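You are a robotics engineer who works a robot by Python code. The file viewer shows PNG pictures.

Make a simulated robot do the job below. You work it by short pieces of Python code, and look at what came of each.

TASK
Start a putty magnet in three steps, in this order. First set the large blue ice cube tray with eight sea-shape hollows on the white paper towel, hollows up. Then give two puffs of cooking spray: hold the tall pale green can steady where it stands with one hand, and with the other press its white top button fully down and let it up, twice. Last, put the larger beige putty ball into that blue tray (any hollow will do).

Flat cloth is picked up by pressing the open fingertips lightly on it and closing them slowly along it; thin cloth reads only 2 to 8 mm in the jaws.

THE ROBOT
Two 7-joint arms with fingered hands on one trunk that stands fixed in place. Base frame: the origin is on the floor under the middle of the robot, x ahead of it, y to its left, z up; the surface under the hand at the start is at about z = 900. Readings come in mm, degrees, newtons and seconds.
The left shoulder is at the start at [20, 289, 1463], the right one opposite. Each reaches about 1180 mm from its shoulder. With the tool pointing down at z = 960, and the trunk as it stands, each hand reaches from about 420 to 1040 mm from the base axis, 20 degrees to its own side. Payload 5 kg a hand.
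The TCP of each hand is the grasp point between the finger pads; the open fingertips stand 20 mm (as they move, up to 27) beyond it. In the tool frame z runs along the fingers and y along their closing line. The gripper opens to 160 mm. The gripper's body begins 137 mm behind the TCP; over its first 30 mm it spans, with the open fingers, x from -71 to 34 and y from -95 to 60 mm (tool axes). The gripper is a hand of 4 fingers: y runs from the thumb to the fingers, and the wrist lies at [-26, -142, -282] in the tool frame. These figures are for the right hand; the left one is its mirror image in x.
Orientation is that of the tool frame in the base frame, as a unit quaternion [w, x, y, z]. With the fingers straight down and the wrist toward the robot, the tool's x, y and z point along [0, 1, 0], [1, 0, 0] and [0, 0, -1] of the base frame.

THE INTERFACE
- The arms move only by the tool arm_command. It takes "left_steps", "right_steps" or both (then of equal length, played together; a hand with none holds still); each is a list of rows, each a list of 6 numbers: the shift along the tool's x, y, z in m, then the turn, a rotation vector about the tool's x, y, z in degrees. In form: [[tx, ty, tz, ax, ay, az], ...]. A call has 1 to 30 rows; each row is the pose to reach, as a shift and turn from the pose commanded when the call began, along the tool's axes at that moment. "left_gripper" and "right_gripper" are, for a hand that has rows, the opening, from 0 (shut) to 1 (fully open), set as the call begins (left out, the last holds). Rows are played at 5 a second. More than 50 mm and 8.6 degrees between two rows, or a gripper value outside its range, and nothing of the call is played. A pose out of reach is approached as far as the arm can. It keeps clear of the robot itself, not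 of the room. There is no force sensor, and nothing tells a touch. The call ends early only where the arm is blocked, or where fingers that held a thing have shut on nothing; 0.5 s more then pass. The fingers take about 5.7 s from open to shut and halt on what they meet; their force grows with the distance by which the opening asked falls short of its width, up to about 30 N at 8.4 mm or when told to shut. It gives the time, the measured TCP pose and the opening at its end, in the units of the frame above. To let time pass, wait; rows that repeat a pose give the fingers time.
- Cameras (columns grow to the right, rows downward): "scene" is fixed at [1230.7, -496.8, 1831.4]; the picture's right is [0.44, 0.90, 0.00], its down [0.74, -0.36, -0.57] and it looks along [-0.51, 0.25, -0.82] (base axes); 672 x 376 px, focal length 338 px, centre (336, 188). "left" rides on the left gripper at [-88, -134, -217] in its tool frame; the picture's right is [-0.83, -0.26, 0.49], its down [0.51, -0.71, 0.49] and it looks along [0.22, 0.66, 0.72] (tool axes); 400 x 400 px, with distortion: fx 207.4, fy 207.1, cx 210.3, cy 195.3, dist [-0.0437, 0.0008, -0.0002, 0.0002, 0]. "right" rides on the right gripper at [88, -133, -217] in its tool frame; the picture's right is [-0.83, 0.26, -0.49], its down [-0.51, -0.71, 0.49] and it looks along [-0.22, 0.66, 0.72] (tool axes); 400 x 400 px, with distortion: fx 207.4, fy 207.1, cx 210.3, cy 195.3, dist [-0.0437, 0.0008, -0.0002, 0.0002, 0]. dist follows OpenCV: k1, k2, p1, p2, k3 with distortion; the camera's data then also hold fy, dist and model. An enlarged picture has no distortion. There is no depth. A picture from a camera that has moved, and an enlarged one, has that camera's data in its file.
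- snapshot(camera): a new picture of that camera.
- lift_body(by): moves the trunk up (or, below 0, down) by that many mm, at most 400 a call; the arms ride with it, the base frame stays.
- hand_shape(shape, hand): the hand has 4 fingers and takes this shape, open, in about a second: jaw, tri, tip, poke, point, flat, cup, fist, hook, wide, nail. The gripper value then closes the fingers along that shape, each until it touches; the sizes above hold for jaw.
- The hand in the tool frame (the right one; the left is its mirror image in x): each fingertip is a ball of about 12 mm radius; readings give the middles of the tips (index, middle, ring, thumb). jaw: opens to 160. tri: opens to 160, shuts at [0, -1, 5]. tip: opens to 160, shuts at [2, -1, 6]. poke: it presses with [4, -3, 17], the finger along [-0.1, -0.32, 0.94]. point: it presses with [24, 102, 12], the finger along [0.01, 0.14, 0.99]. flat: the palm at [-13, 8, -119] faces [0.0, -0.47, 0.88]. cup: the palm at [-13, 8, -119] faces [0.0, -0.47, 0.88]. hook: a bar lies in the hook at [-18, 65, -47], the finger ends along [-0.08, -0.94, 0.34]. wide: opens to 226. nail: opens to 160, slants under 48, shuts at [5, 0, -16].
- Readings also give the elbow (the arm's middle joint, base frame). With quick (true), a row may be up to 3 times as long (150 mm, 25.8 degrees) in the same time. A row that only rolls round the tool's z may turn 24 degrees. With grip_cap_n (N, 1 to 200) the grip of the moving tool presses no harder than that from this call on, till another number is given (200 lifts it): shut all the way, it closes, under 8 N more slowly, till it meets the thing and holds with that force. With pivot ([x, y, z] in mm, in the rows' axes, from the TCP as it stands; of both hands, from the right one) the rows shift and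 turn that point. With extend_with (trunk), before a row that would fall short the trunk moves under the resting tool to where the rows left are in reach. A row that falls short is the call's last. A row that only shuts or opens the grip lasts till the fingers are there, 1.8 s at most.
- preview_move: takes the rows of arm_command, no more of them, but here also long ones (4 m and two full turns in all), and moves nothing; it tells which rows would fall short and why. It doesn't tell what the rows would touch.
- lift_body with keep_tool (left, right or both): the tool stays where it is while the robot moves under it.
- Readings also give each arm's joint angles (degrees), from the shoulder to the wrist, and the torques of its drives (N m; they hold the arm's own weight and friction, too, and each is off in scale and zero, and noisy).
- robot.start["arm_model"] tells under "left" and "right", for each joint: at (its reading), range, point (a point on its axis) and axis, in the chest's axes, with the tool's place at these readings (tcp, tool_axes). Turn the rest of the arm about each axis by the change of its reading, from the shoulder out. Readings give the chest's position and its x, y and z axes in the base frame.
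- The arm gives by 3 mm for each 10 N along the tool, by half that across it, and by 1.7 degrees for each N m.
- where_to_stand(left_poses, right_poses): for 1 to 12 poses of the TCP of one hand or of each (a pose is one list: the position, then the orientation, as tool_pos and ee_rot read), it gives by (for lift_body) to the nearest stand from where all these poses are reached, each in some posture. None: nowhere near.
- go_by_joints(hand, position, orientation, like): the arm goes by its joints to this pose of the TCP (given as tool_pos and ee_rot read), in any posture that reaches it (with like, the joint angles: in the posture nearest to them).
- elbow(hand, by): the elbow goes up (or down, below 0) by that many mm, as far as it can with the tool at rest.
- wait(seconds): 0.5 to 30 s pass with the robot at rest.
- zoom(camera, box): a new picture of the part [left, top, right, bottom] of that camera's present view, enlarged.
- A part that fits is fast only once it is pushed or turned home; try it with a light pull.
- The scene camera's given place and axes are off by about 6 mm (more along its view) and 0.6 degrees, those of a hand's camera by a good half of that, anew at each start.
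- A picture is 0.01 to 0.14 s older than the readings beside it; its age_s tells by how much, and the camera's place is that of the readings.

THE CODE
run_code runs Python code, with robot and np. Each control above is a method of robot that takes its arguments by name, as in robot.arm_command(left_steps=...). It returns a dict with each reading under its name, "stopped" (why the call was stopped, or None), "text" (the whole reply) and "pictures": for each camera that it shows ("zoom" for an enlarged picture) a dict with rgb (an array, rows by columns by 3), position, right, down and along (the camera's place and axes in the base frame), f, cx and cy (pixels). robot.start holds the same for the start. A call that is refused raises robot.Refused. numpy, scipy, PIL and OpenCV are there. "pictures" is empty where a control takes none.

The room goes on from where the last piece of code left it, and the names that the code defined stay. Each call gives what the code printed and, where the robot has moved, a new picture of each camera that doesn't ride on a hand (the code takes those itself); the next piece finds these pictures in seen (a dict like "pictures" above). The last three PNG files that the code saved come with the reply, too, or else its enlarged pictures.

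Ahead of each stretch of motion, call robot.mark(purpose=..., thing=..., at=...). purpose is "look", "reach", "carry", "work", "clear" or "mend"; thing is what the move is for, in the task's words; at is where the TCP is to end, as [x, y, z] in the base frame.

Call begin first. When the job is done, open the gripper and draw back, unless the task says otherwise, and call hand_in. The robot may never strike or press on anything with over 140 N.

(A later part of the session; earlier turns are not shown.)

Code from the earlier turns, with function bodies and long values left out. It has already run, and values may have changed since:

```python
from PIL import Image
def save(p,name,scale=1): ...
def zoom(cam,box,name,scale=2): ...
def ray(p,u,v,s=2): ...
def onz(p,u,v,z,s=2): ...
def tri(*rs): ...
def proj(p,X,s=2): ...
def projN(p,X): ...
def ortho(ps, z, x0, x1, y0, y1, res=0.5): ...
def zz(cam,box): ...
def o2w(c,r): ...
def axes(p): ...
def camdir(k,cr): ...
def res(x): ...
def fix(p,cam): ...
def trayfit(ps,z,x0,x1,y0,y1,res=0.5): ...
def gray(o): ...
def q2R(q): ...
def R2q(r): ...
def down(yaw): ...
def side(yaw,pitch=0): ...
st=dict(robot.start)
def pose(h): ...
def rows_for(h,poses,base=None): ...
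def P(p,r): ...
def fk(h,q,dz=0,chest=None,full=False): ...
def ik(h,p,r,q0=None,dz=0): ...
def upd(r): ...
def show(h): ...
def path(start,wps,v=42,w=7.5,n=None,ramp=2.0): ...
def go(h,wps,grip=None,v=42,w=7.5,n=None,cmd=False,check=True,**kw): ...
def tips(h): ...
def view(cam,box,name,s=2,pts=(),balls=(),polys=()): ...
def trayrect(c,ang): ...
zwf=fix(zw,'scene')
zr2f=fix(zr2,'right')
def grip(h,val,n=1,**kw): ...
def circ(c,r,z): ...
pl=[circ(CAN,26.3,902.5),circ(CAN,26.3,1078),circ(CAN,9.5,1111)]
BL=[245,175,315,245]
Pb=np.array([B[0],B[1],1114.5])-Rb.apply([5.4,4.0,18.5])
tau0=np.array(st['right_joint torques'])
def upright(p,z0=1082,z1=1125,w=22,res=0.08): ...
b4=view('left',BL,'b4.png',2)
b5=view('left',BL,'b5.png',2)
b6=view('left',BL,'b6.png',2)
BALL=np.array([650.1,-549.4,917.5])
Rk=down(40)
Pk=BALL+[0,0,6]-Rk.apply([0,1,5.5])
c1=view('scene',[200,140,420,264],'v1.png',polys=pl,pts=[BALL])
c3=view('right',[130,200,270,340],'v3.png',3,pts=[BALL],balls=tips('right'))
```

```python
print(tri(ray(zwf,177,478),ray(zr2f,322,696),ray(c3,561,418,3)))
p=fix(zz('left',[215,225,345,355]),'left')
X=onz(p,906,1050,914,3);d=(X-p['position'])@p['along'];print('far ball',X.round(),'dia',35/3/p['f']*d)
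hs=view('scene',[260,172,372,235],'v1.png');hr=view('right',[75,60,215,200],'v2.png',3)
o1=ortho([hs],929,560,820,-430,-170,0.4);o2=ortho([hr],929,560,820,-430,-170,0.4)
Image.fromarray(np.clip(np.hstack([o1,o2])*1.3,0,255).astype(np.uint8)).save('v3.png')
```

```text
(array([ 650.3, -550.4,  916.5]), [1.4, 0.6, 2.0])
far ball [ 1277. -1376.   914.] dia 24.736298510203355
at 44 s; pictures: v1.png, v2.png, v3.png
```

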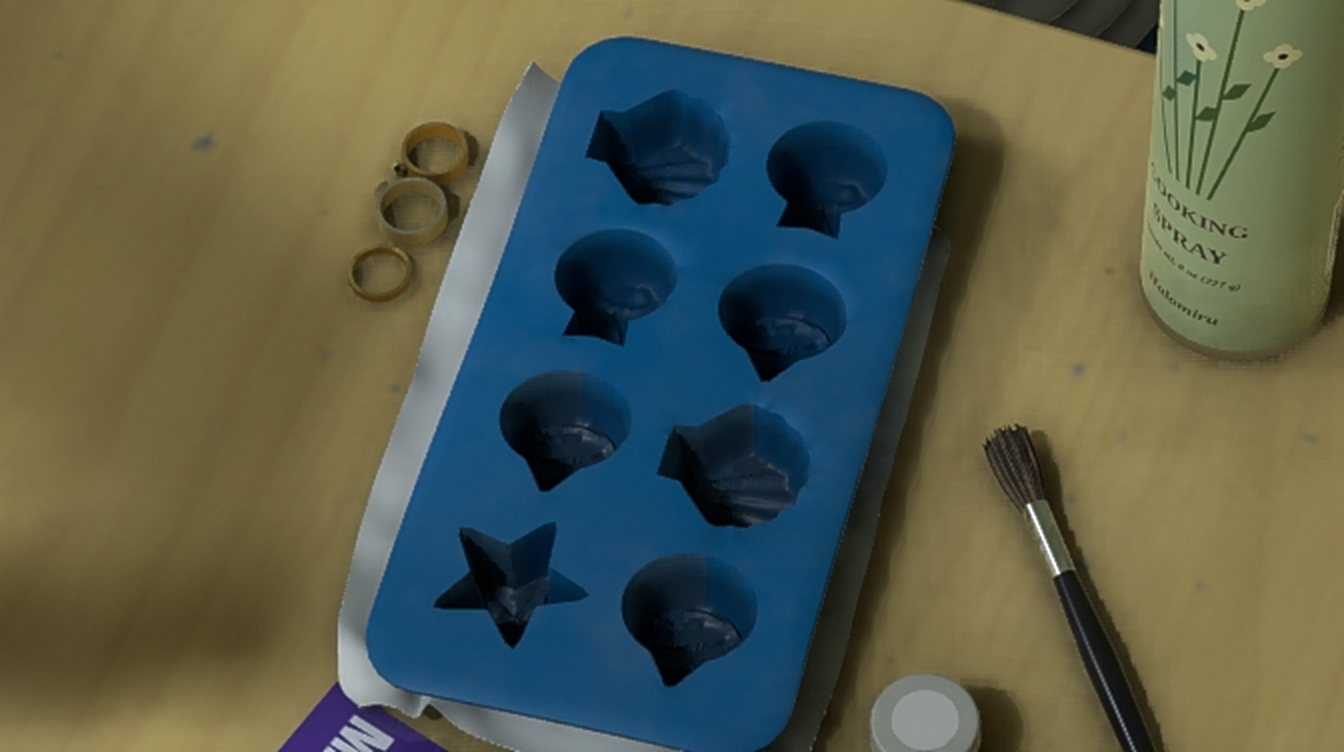

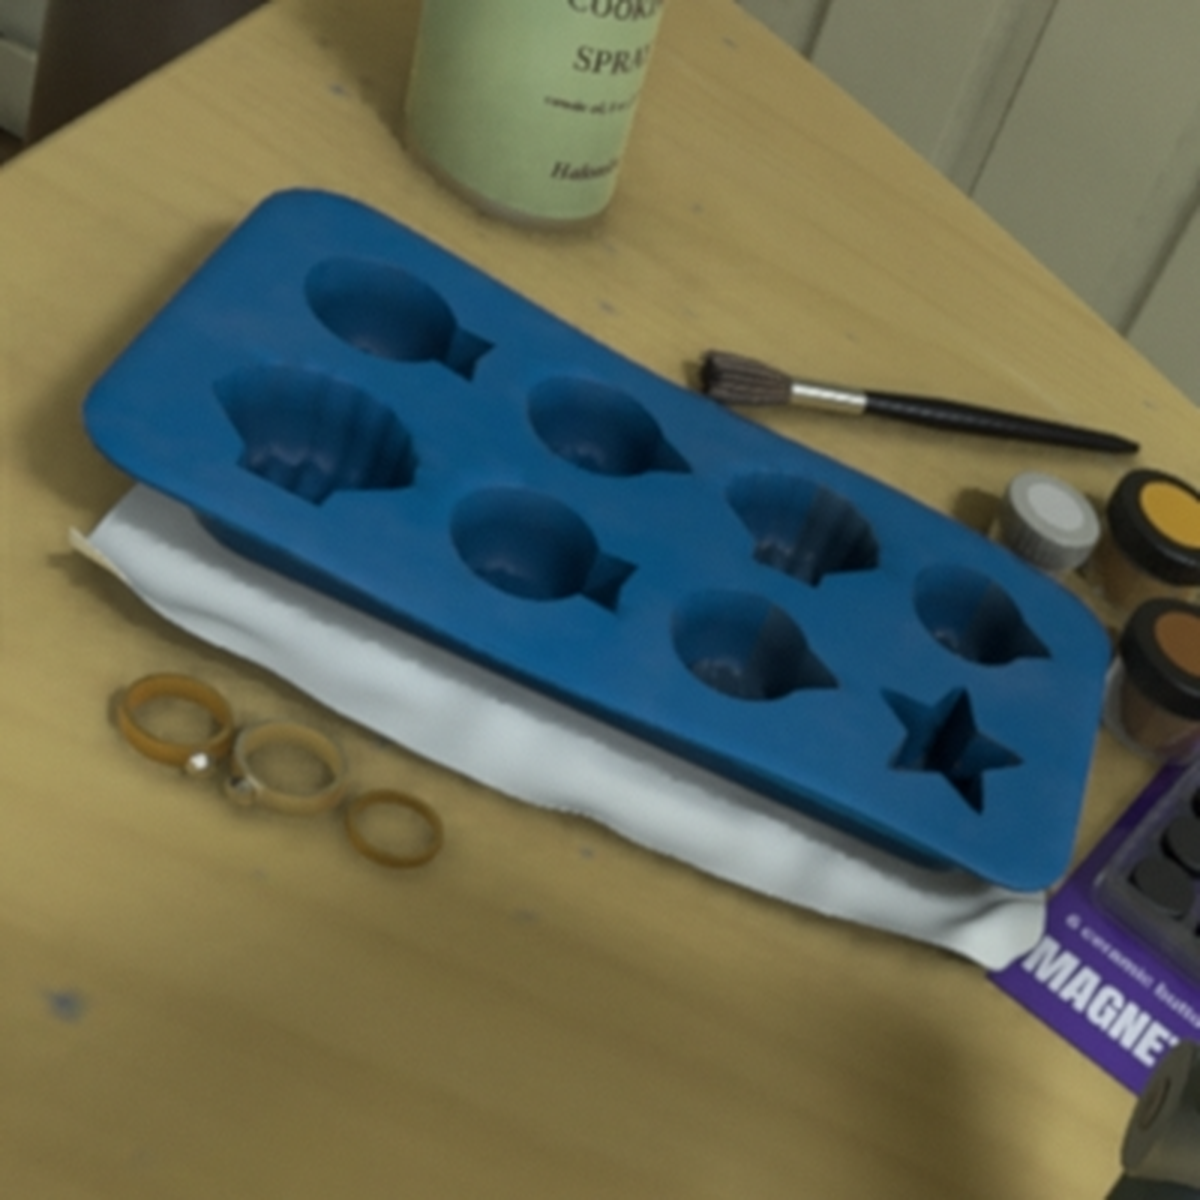

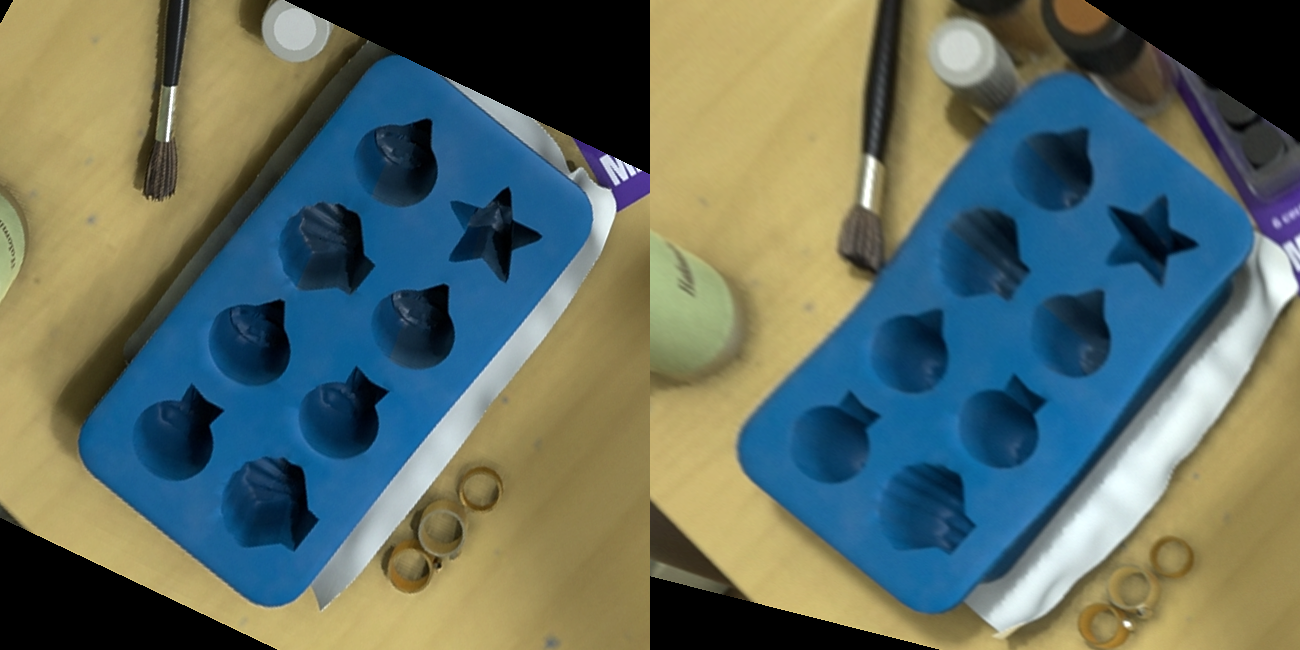

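```python
BALL=np.array([650.1,-550.6,917.3]);Pk=BALL+[0,0,5.5]-Rk.apply([0,0.5,5.5])
robot.mark(purpose='reach',thing='larger beige putty ball',at=Pk.round().tolist())
go('right',[(Pk,Rk)],v=18)
k0=view('right',[150,180,270,300],'v1.png',2,pts=[BALL],balls=tips('right'))
if np.linalg.norm(pose('right')[0]-Pk)<3.5:
    grip('right',0.0,grip_cap_n=6)
k1=view('right',[150,180,270,300],'v2.png',2,pts=[BALL],balls=tips('right'))
k2=view('scene',[185,195,297,258],'v3.png',pts=[BALL],balls=tips('right'))
```

```text
5 rows
t 45.8 stopped None right [652.7, -549.0, 928.5] [0.001, 0.424, 0.906, -0.002] gap 58.2
 tips [[14.4, 39.5, 5.9], [-14.3, 40.6, 5.8], [-45.3, -11.4, -86.1], [0.1, -42.9, 4.1]]
 tips base [[673.8, -512.7, 922.4], [693.0, -534.0, 922.6], [673.0, -590.7, 1014.8], [619.7, -576.4, 924.5]]
 q [130.7, 25.9, -23.5, 91.3, -116.0, 42.7, 53.7] tau [43.71, -14.27, 2.05, -13.57, 1.92, 2.21, 0.0] elbow [342.6, -497.3, 1534.2] chest [10.6, -2.9, 1301.4]
at 46 s; pictures: scene, v1.png, v2.png, v3.png
```

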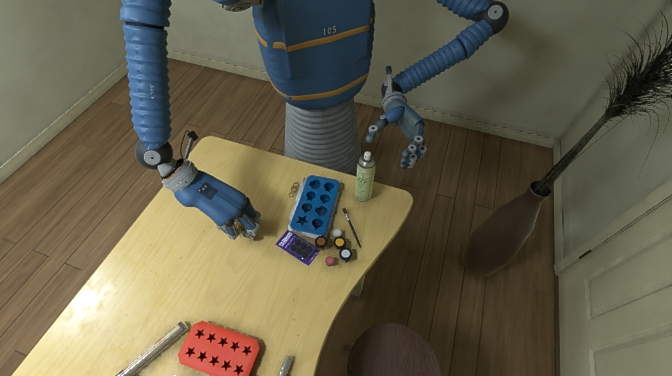

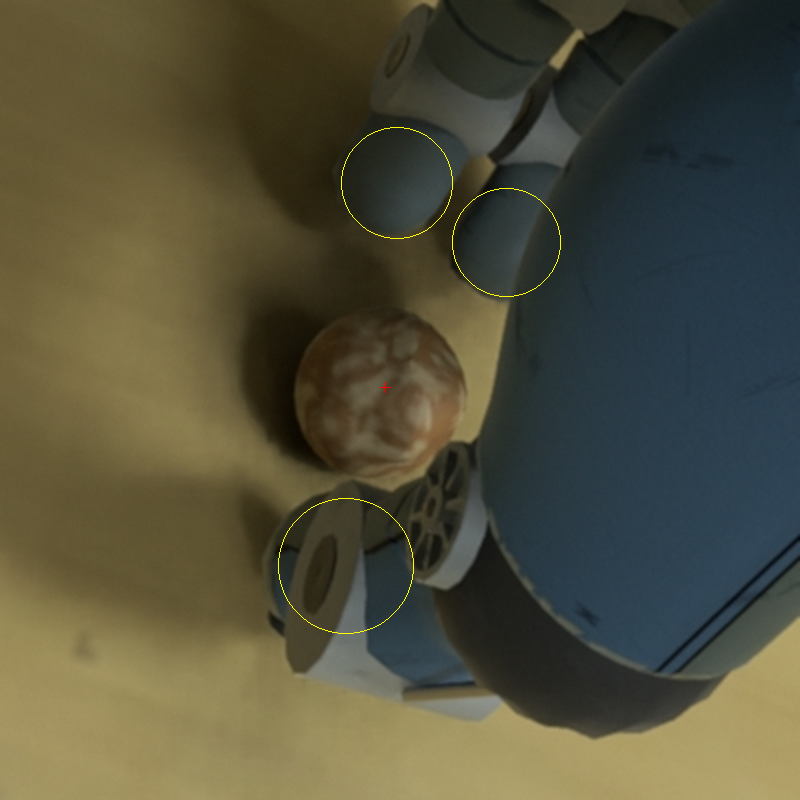

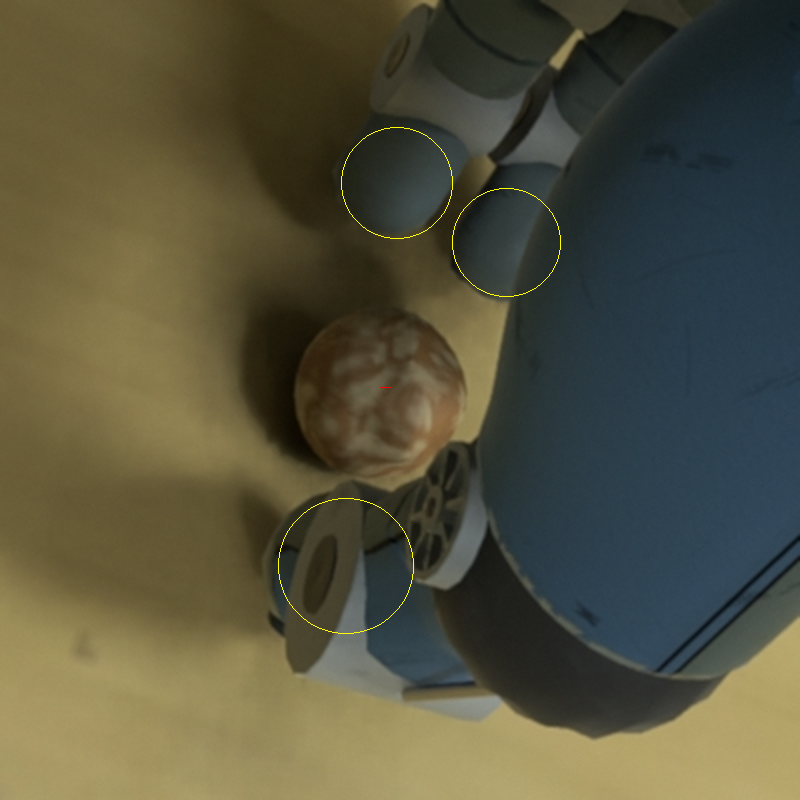

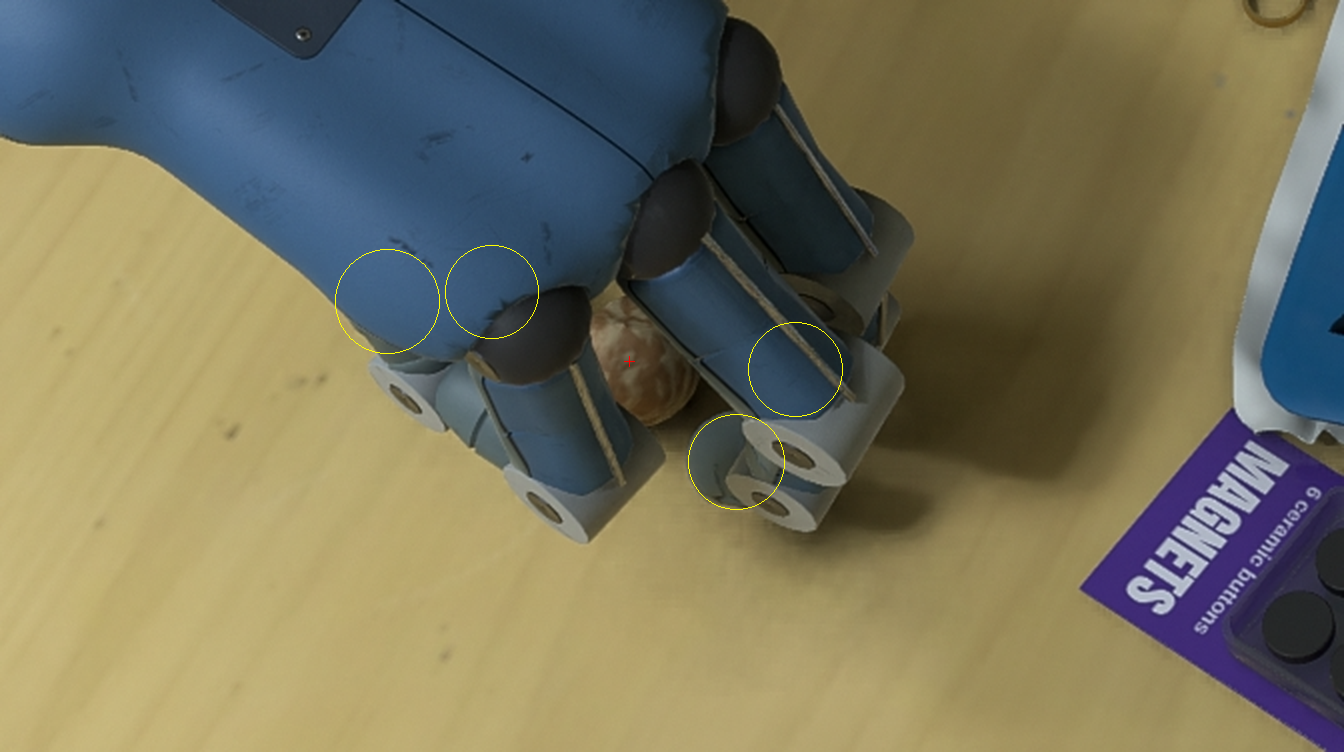

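```python
upd(robot.arm_command(right_steps=[[0,-0.0025,0,0,0,0]]*2,right_gripper=0.0,grip_cap_n=6));show('right')
k1=view('right',[150,180,270,300],'v2.png',2,balls=tips('right'))
k2=view('scene',[185,195,297,258],'v3.png',balls=tips('right'))
k3=view('left',[250,330,320,400],'v4.png',balls=tips('right'))
```

```text
t 46.8 stopped None right [649.6, -551.9, 927.4] [0.001, 0.424, 0.906, -0.002] gap 38.7
 tips [[15.2, 30.6, 5.7], [-15.2, 28.3, 6.3], [-45.3, -11.4, -86.1], [0.0, -33.7, 4.8]]
 tips base [[663.4, -520.7, 921.6], [681.1, -545.5, 921.1], [669.9, -593.6, 1013.7], [623.7, -573.5, 922.7]]
 q [130.8, 26.1, -23.7, 91.4, -116.0, 42.8, 53.5] tau [42.81, -15.09, 1.84, -13.67, 1.86, 2.37, 0.04] elbow [339.6, -496.3, 1535.0] chest [10.6, -2.9, 1301.4]
at 47 s; pictures: scene, v2.png, v3.png, v4.png
```

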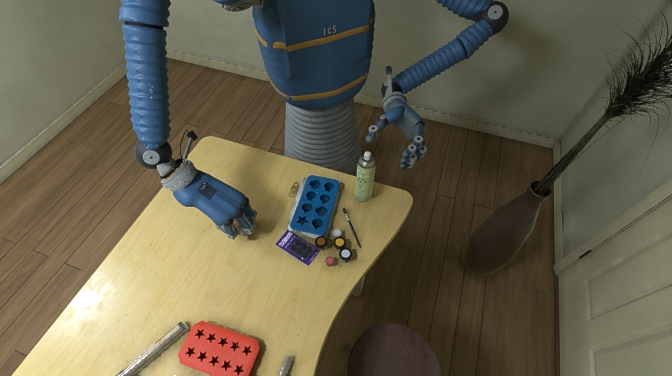

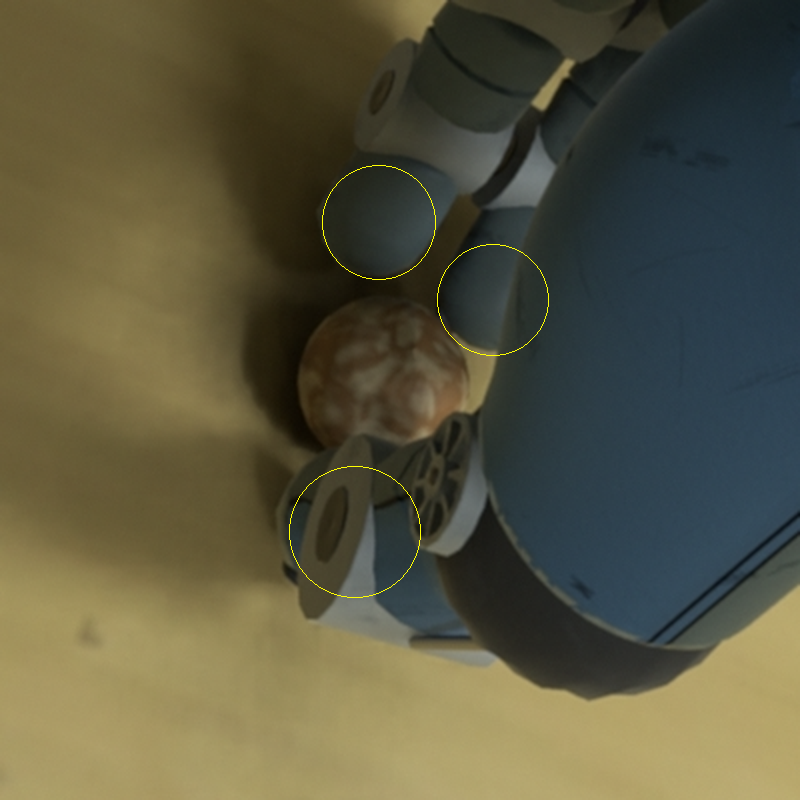

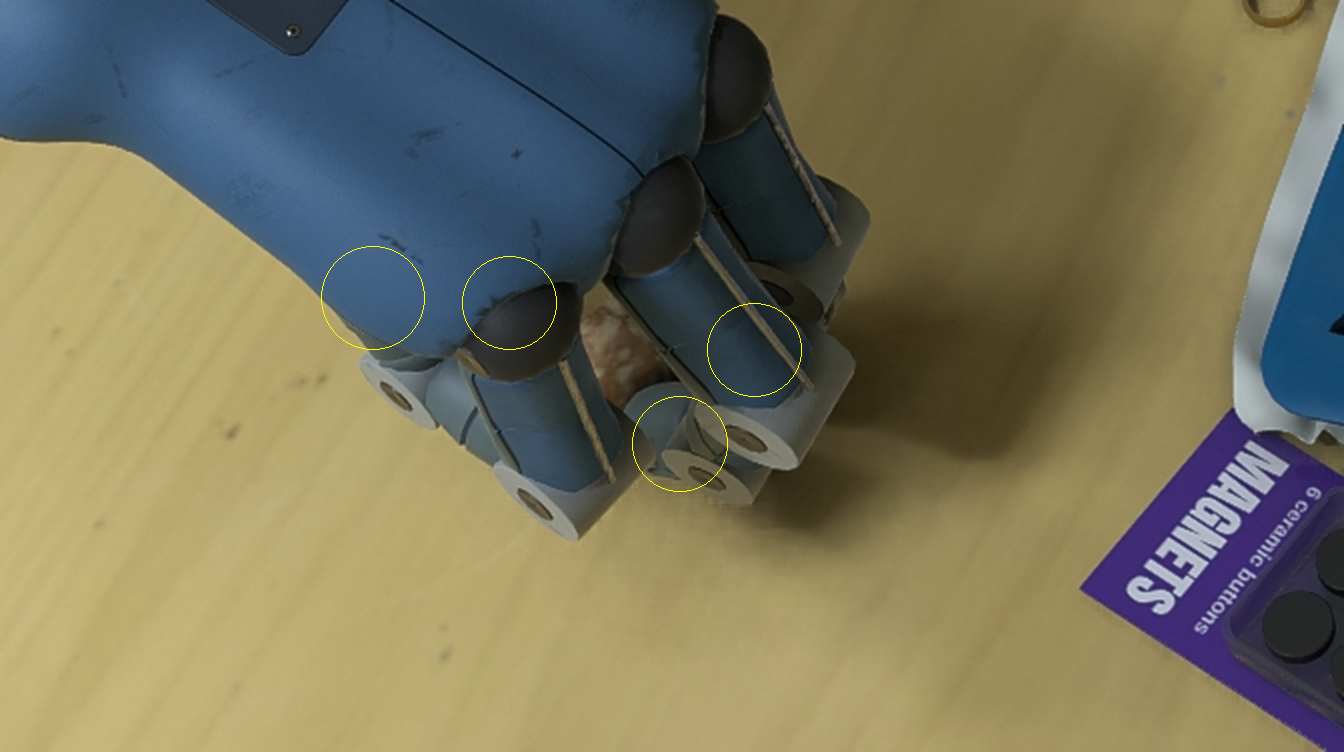

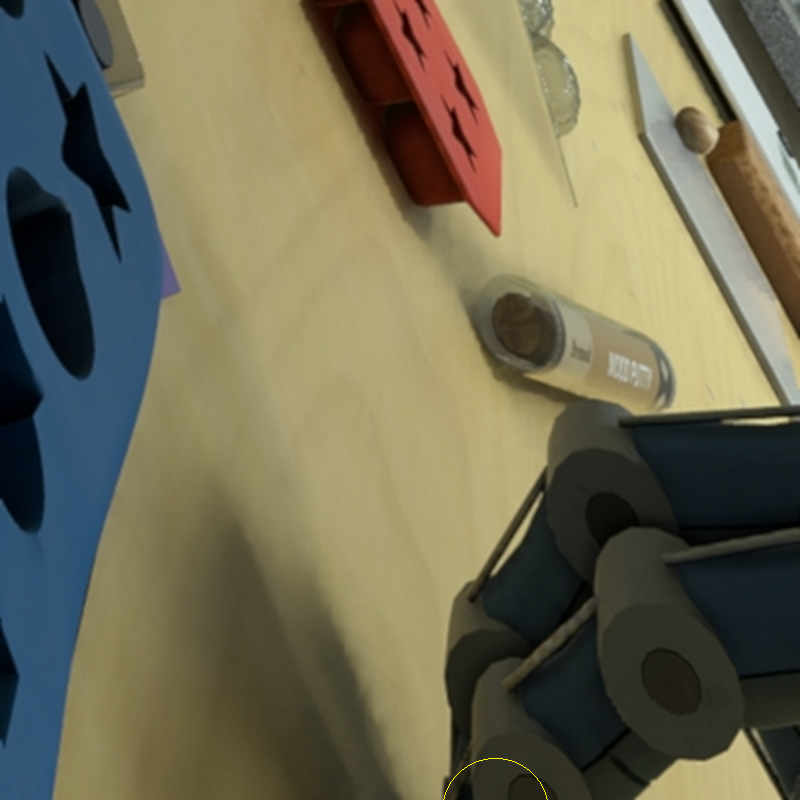

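```python
r=robot.snapshot(camera='right');print(r.keys())
if 'right_tool_pos' in r: upd(r);show('right')
k1=view('right',[150,180,270,300],'v2.png',2,balls=tips('right'))
```

```text
dict_keys(['stopped', 'text', 'taken', 'pictures'])
at 47 s; pictures: v2.png
```

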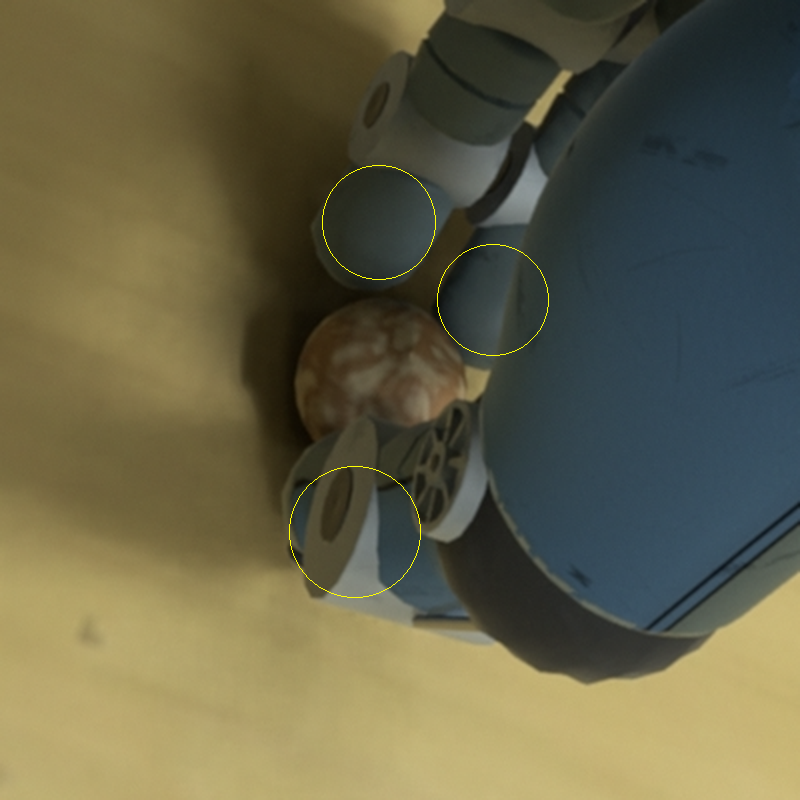

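```python
upd(robot.wait(seconds=0.7));show('right')
k1=view('right',[150,180,270,300],'v2.png',2,balls=tips('right'))
```

```text
t 47.9 stopped None right [651.3, -550.6, 928.1] [0.002, 0.424, 0.906, -0.002] gap 13.2
 tips [[16.4, 16.5, 6.7], [-14.6, 18.6, 6.7], [-45.3, -11.4, -86.1], [0.0, -28.9, 6.0]]
 tips base [[653.5, -527.5, 921.3], [674.9, -549.9, 921.4], [671.4, -592.2, 1014.5], [629.1, -569.1, 922.2]]
 q [130.8, 26.1, -23.7, 91.4, -116.0, 42.9, 53.5] tau [41.41, -13.75, 0.49, -13.22, 1.49, 1.83, -0.06] elbow [339.6, -499.8, 1532.4] chest [10.5, -2.6, 1301.4]
at 48 s; pictures: scene, v2.png
```

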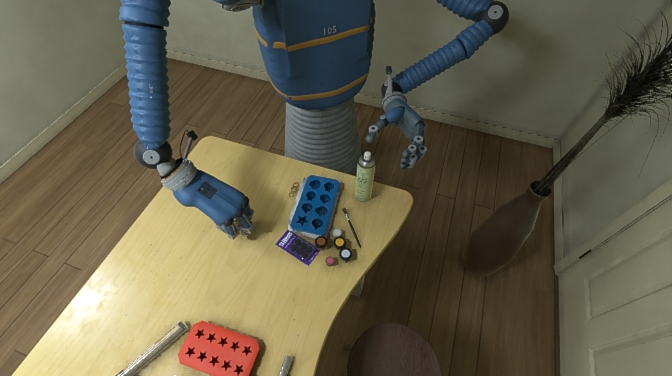

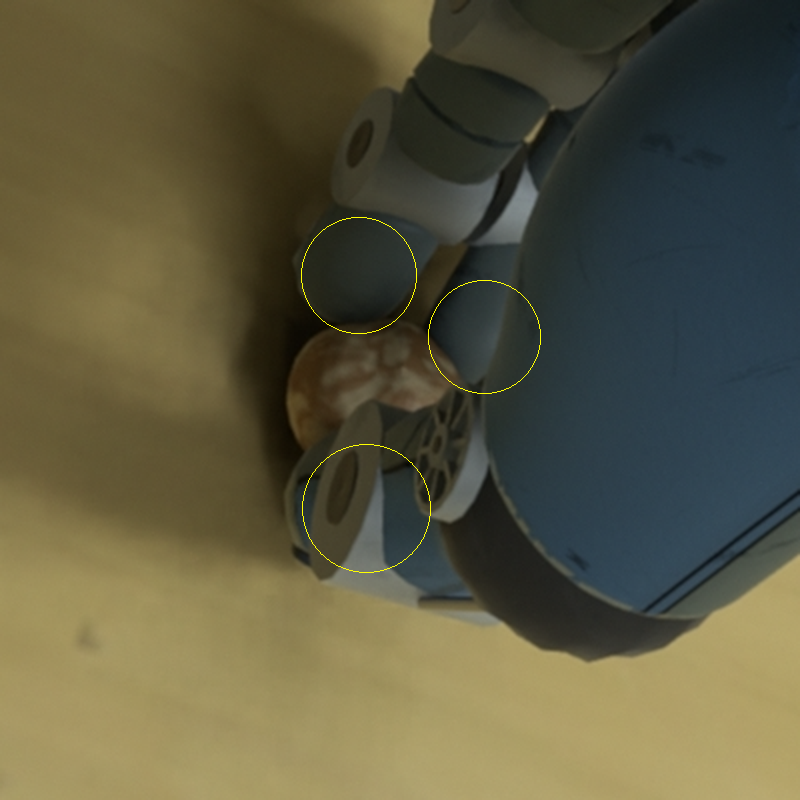

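```python
k2=view('right',[150,180,270,300],'v2.png',2,balls=tips('right'))
k3=view('scene',[185,195,297,258],'v3.png',balls=tips('right'))
```

```text
at 48 s; pictures: v2.png, v3.png
```

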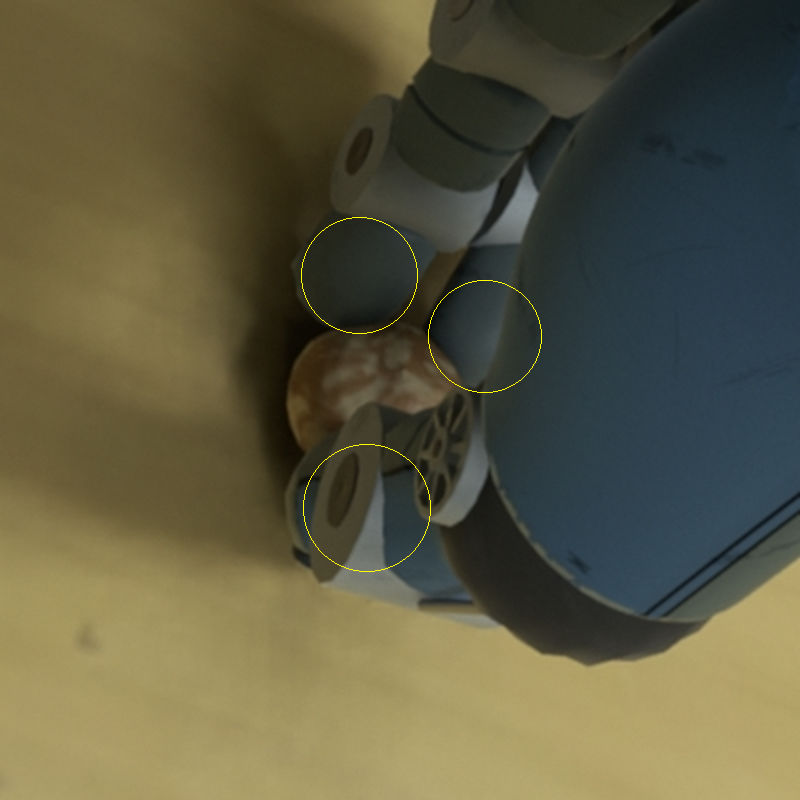

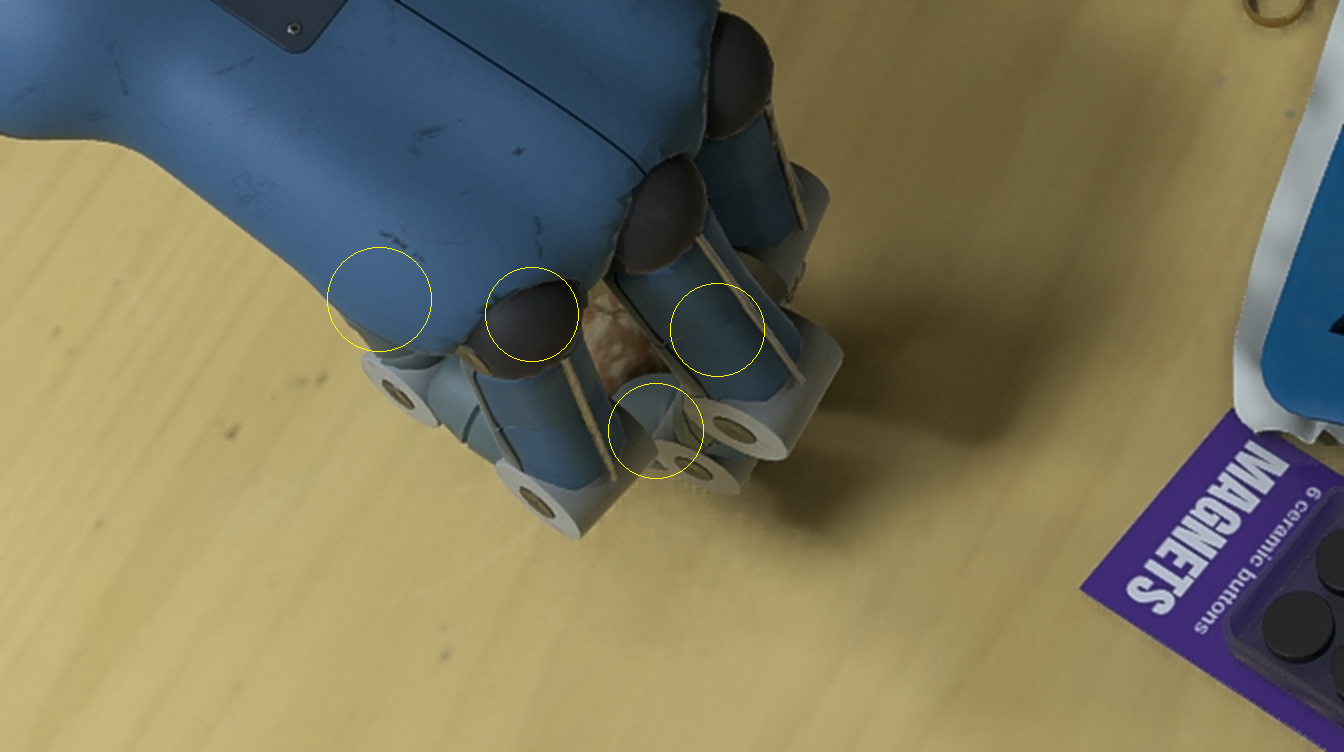

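```python
robot.mark(purpose='carry',thing='larger beige putty ball',at=[723,-296,949])
p0,r0=pose('right')
go('right',[(p0+[0,0,16],Rk),(p0+[3,10,38],Rk)],v=14)
k2=view('right',[150,180,270,300],'v2.png',2,balls=tips('right'))
k3=view('scene',[185,190,297,253],'v3.png',balls=tips('right'))
k4=view('left',[270,340,330,400],'v4.png',balls=tips('right'))
```

```text
5 rows
t 49.5 stopped None right [652.0, -541.6, 965.2] [-0.002, 0.424, 0.906, -0.001] gap 12.3
 tips [[16.1, 15.1, 6.7], [-16.9, 16.6, 6.1], [-44.8, -6.8, -102.6], [0.4, -24.3, 5.0]]
 tips base [[653.2, -519.6, 958.5], [675.5, -543.9, 959.0], [675.9, -580.3, 1067.7], [633.1, -556.9, 960.3]]
 q [133.9, 23.1, -25.9, 92.7, -116.7, 45.1, 56.6] tau [43.42, -15.24, 0.82, -14.16, 2.11, 2.08, -0.01] elbow [333.0, -478.3, 1559.9] chest [10.7, -2.7, 1301.3]
at 50 s; pictures: scene, v2.png, v3.png, v4.png
```

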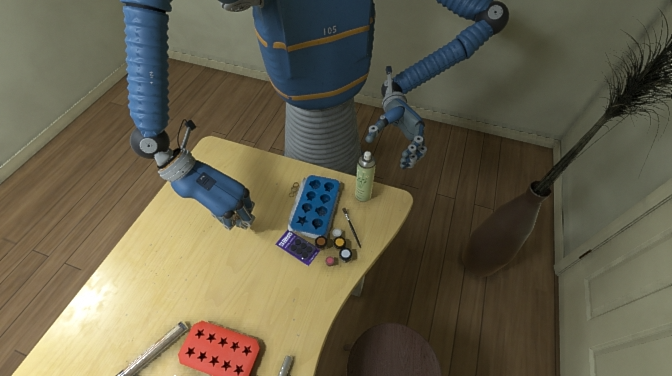

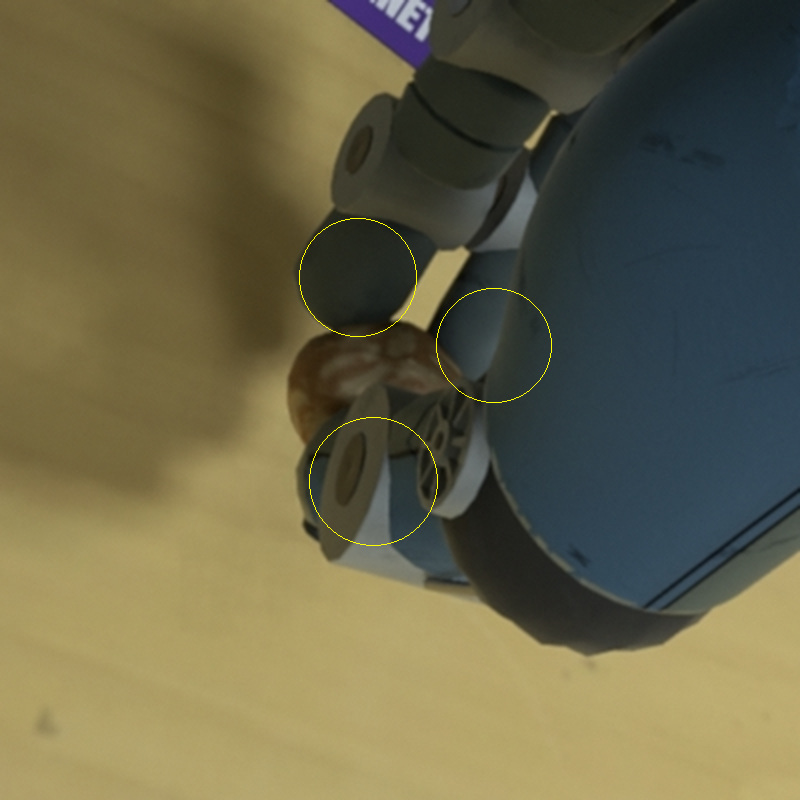

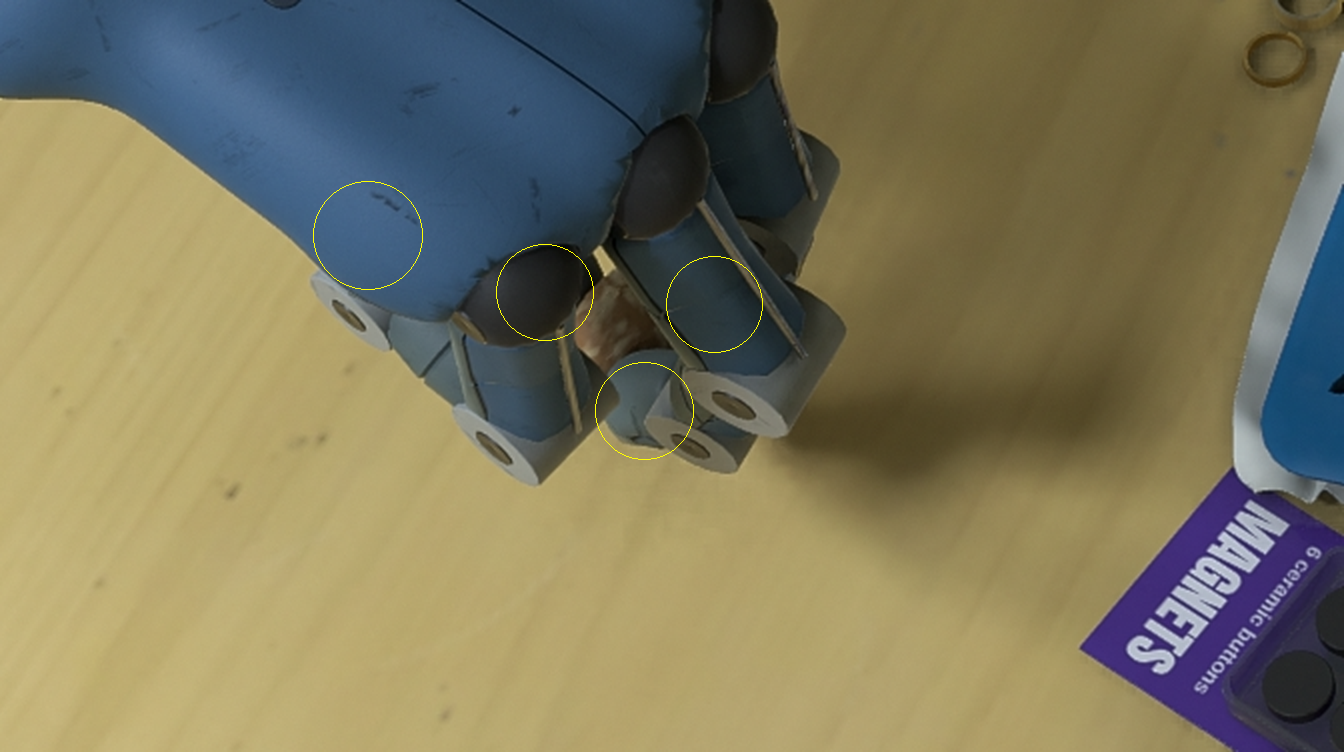

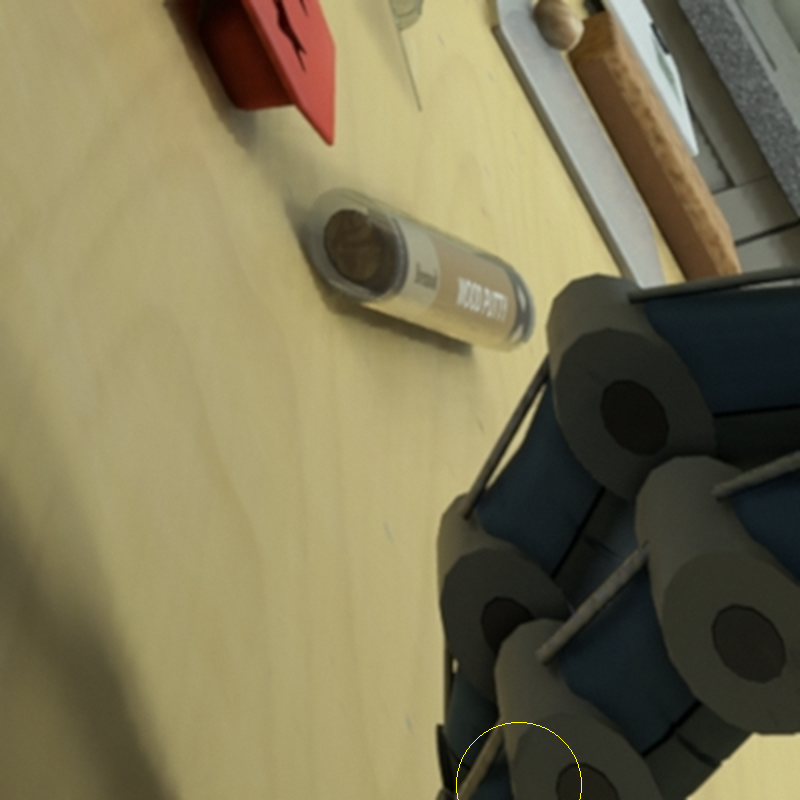

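```python
HOL=np.array([720,-298.5,927.5]);Ph=HOL-Rk.apply([0,-3,0]);Ph[2]=949.5
go('right',[([682,-430,985],Rk),(Ph+[-4,-14,26],Rk),(Ph+[0,0,10],Rk)],v=36,grip_cap_n=3)
k2=view('right',[140,170,280,310],'v2.png',2,balls=tips('right'),polys=[circ(HOL,17.5,927.5)])
k3=view('scene',[265,177,377,240],'v3.png',balls=tips('right'),polys=[circ(HOL,17.5,927.5)])
u,v=proj(fix(robot.snapshot(camera='left')['pictures']['left'],'left'),HOL+[0,0,15],1);BH=[int(u)-34,int(v)-34,int(u)+34,int(v)+34]
k4=view('left',BH,'v4.png',balls=tips('right'),polys=[circ(HOL,17.5,927.5)])
```

```text
10 rows
t 52.8 stopped None right [722.5, -296.5, 959.8] [0.001, 0.42, 0.907, 0.001] gap 10.1
 tips [[14.2, 13.8, 7.1], [-15.7, 15.8, 5.8], [-45.6, -9.9, -96.0], [0.4, -24.3, 5.0]]
 tips base [[723.9, -276.7, 952.7], [744.7, -298.2, 954.1], [744.2, -337.8, 1055.8], [703.7, -311.9, 954.7]]
 q [132.3, 8.1, -7.9, 98.7, -103.1, 29.5, 60.1] tau [47.73, -3.52, 2.34, -14.69, 1.55, 2.12, 0.0] elbow [368.2, -357.5, 1576.2] chest [10.1, -0.7, 1303.1]
at 53 s; pictures: scene, v2.png, v3.png, v4.png
```

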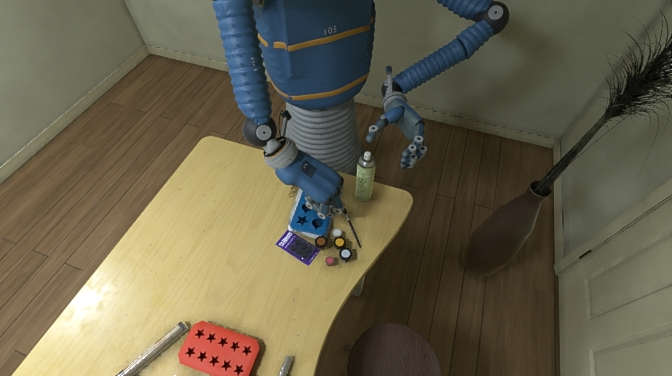

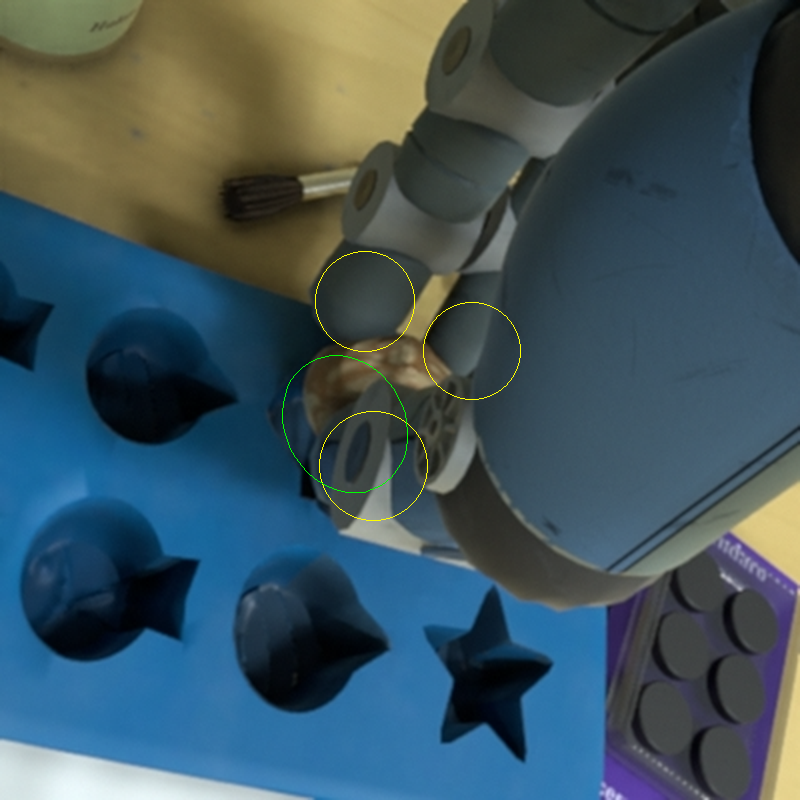

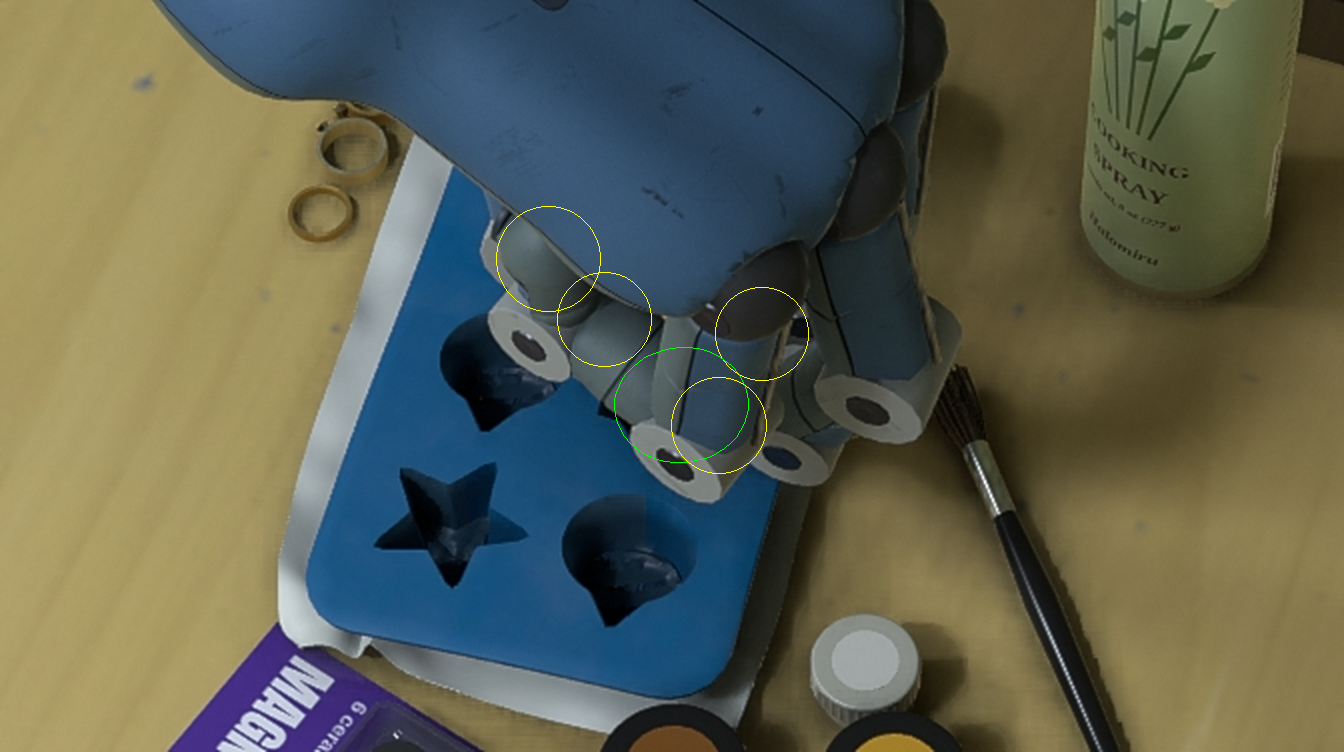

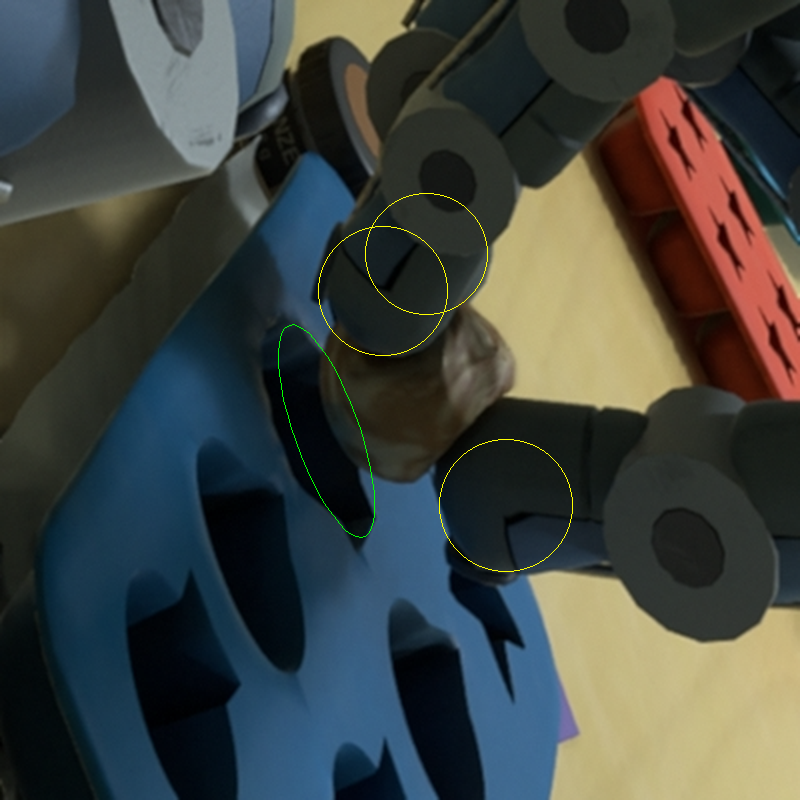

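```python
prs=[((588,595),(493,587)),((512,649),(552,663)),((434,605),(524,761)),((460,527),(443,742)),((555,521),(424,626)),((544,492),(389,649)),((765,382),(238,398)),((624,346),(198,560)),((562,335),(180,640))]
for a,b in prs: print(tri(ray(hs,*a),ray(k2,*b)))
print('hollow',tri(ray(hs,742,466),ray(k4,313,425)),onz(hs,742,466,926))
print('ball',tri(ray(k2,378,402),ray(k4,412,392)))
```

```text
(array([ 737.7, -349.9,  925.9]), [0.5, 0.5])
(array([ 743.5, -372.9,  925.1]), [0.1, 0.1])
(array([ 723.2, -386.2,  925.3]), [0.1, 0.1])
(array([ 705.4, -371.8,  926.6]), [0.2, 0.2])
(array([ 714.4, -348.9,  926.6]), [0.1, 0.1])
(array([ 704.2, -348.5,  925.3]), [0.6, 0.6])
(array([ 697.5, -281.7,  924.2]), [0.0, 0.0])
(array([ 671.2, -311.2,  924.6]), [0.1, 0.1])
(array([ 660.4, -324.5,  923.9]), [0.2, 0.2])
hollow (array([ 720.1, -297.7,  925.6]), [0.8, 0.8]) [ 719.62827339 -298.21999964  926.        ]
ball (array([ 719.6, -298.7,  945.6]), [0.7, 0.7])
at 53 s; pictures: none, as the robot has not moved
```

```python
robot.mark(purpose='carry',thing='larger beige putty ball',at=[722,-296,948])
upd(robot.arm_command(right_steps=[[0,0,d,0,0,0] for d in (0.005,0.009,0.0115)]));show('right')
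k4=view('left',BH,'v1.png')
robot.mark(purpose='clear',thing='larger beige putty ball',at=[700,-400,1090])
if np.linalg.norm(pose('right')[0]-[722.3,-296.3,948])<4:
    grip('right',0.29)
k2=view('right',[140,170,280,310],'v2.png',2)
k4=view('left',BH,'v4.png')
```

```text
t 53.8 stopped None right [722.5, -296.4, 951.2] [0.001, 0.42, 0.907, 0.001] gap 10.1
 tips [[14.2, 13.8, 7.1], [-15.7, 15.8, 5.8], [-45.6, -9.9, -96.0], [0.1, -22.9, 5.7]]
 tips base [[723.9, -276.6, 944.1], [744.7, -298.1, 945.5], [744.2, -337.7, 1047.2], [705.0, -311.1, 945.4]]
 q [131.1, 8.6, -7.3, 98.3, -102.1, 28.8, 58.6] tau [48.7, -3.0, 2.24, -14.42, 1.46, 2.1, 0.01] elbow [374.6, -359.3, 1564.4] chest [10.3, -0.7, 1303.1]
t 54.8 stopped None right [722.5, -296.3, 951.4] [0.001, 0.42, 0.907, 0.001] gap 45.2
 tips [[14.6, 34.8, 7.0], [-16.5, 36.0, 6.4], [-44.6, -10.0, -86.5], [0.5, -36.9, 4.9]]
 tips base [[739.6, -262.6, 944.5], [760.6, -285.6, 945.1], [743.5, -336.9, 1037.9], [694.0, -319.8, 946.4]]
 q [131.1, 8.6, -7.3, 98.4, -102.0, 28.8, 58.5] tau [48.56, -3.94, 2.06, -13.98, 1.43, 2.09, 0.04] elbow [374.6, -359.3, 1564.4] chest [10.2, -0.7, 1303.1]
at 55 s; pictures: scene, v1.png, v2.png, v4.png
```

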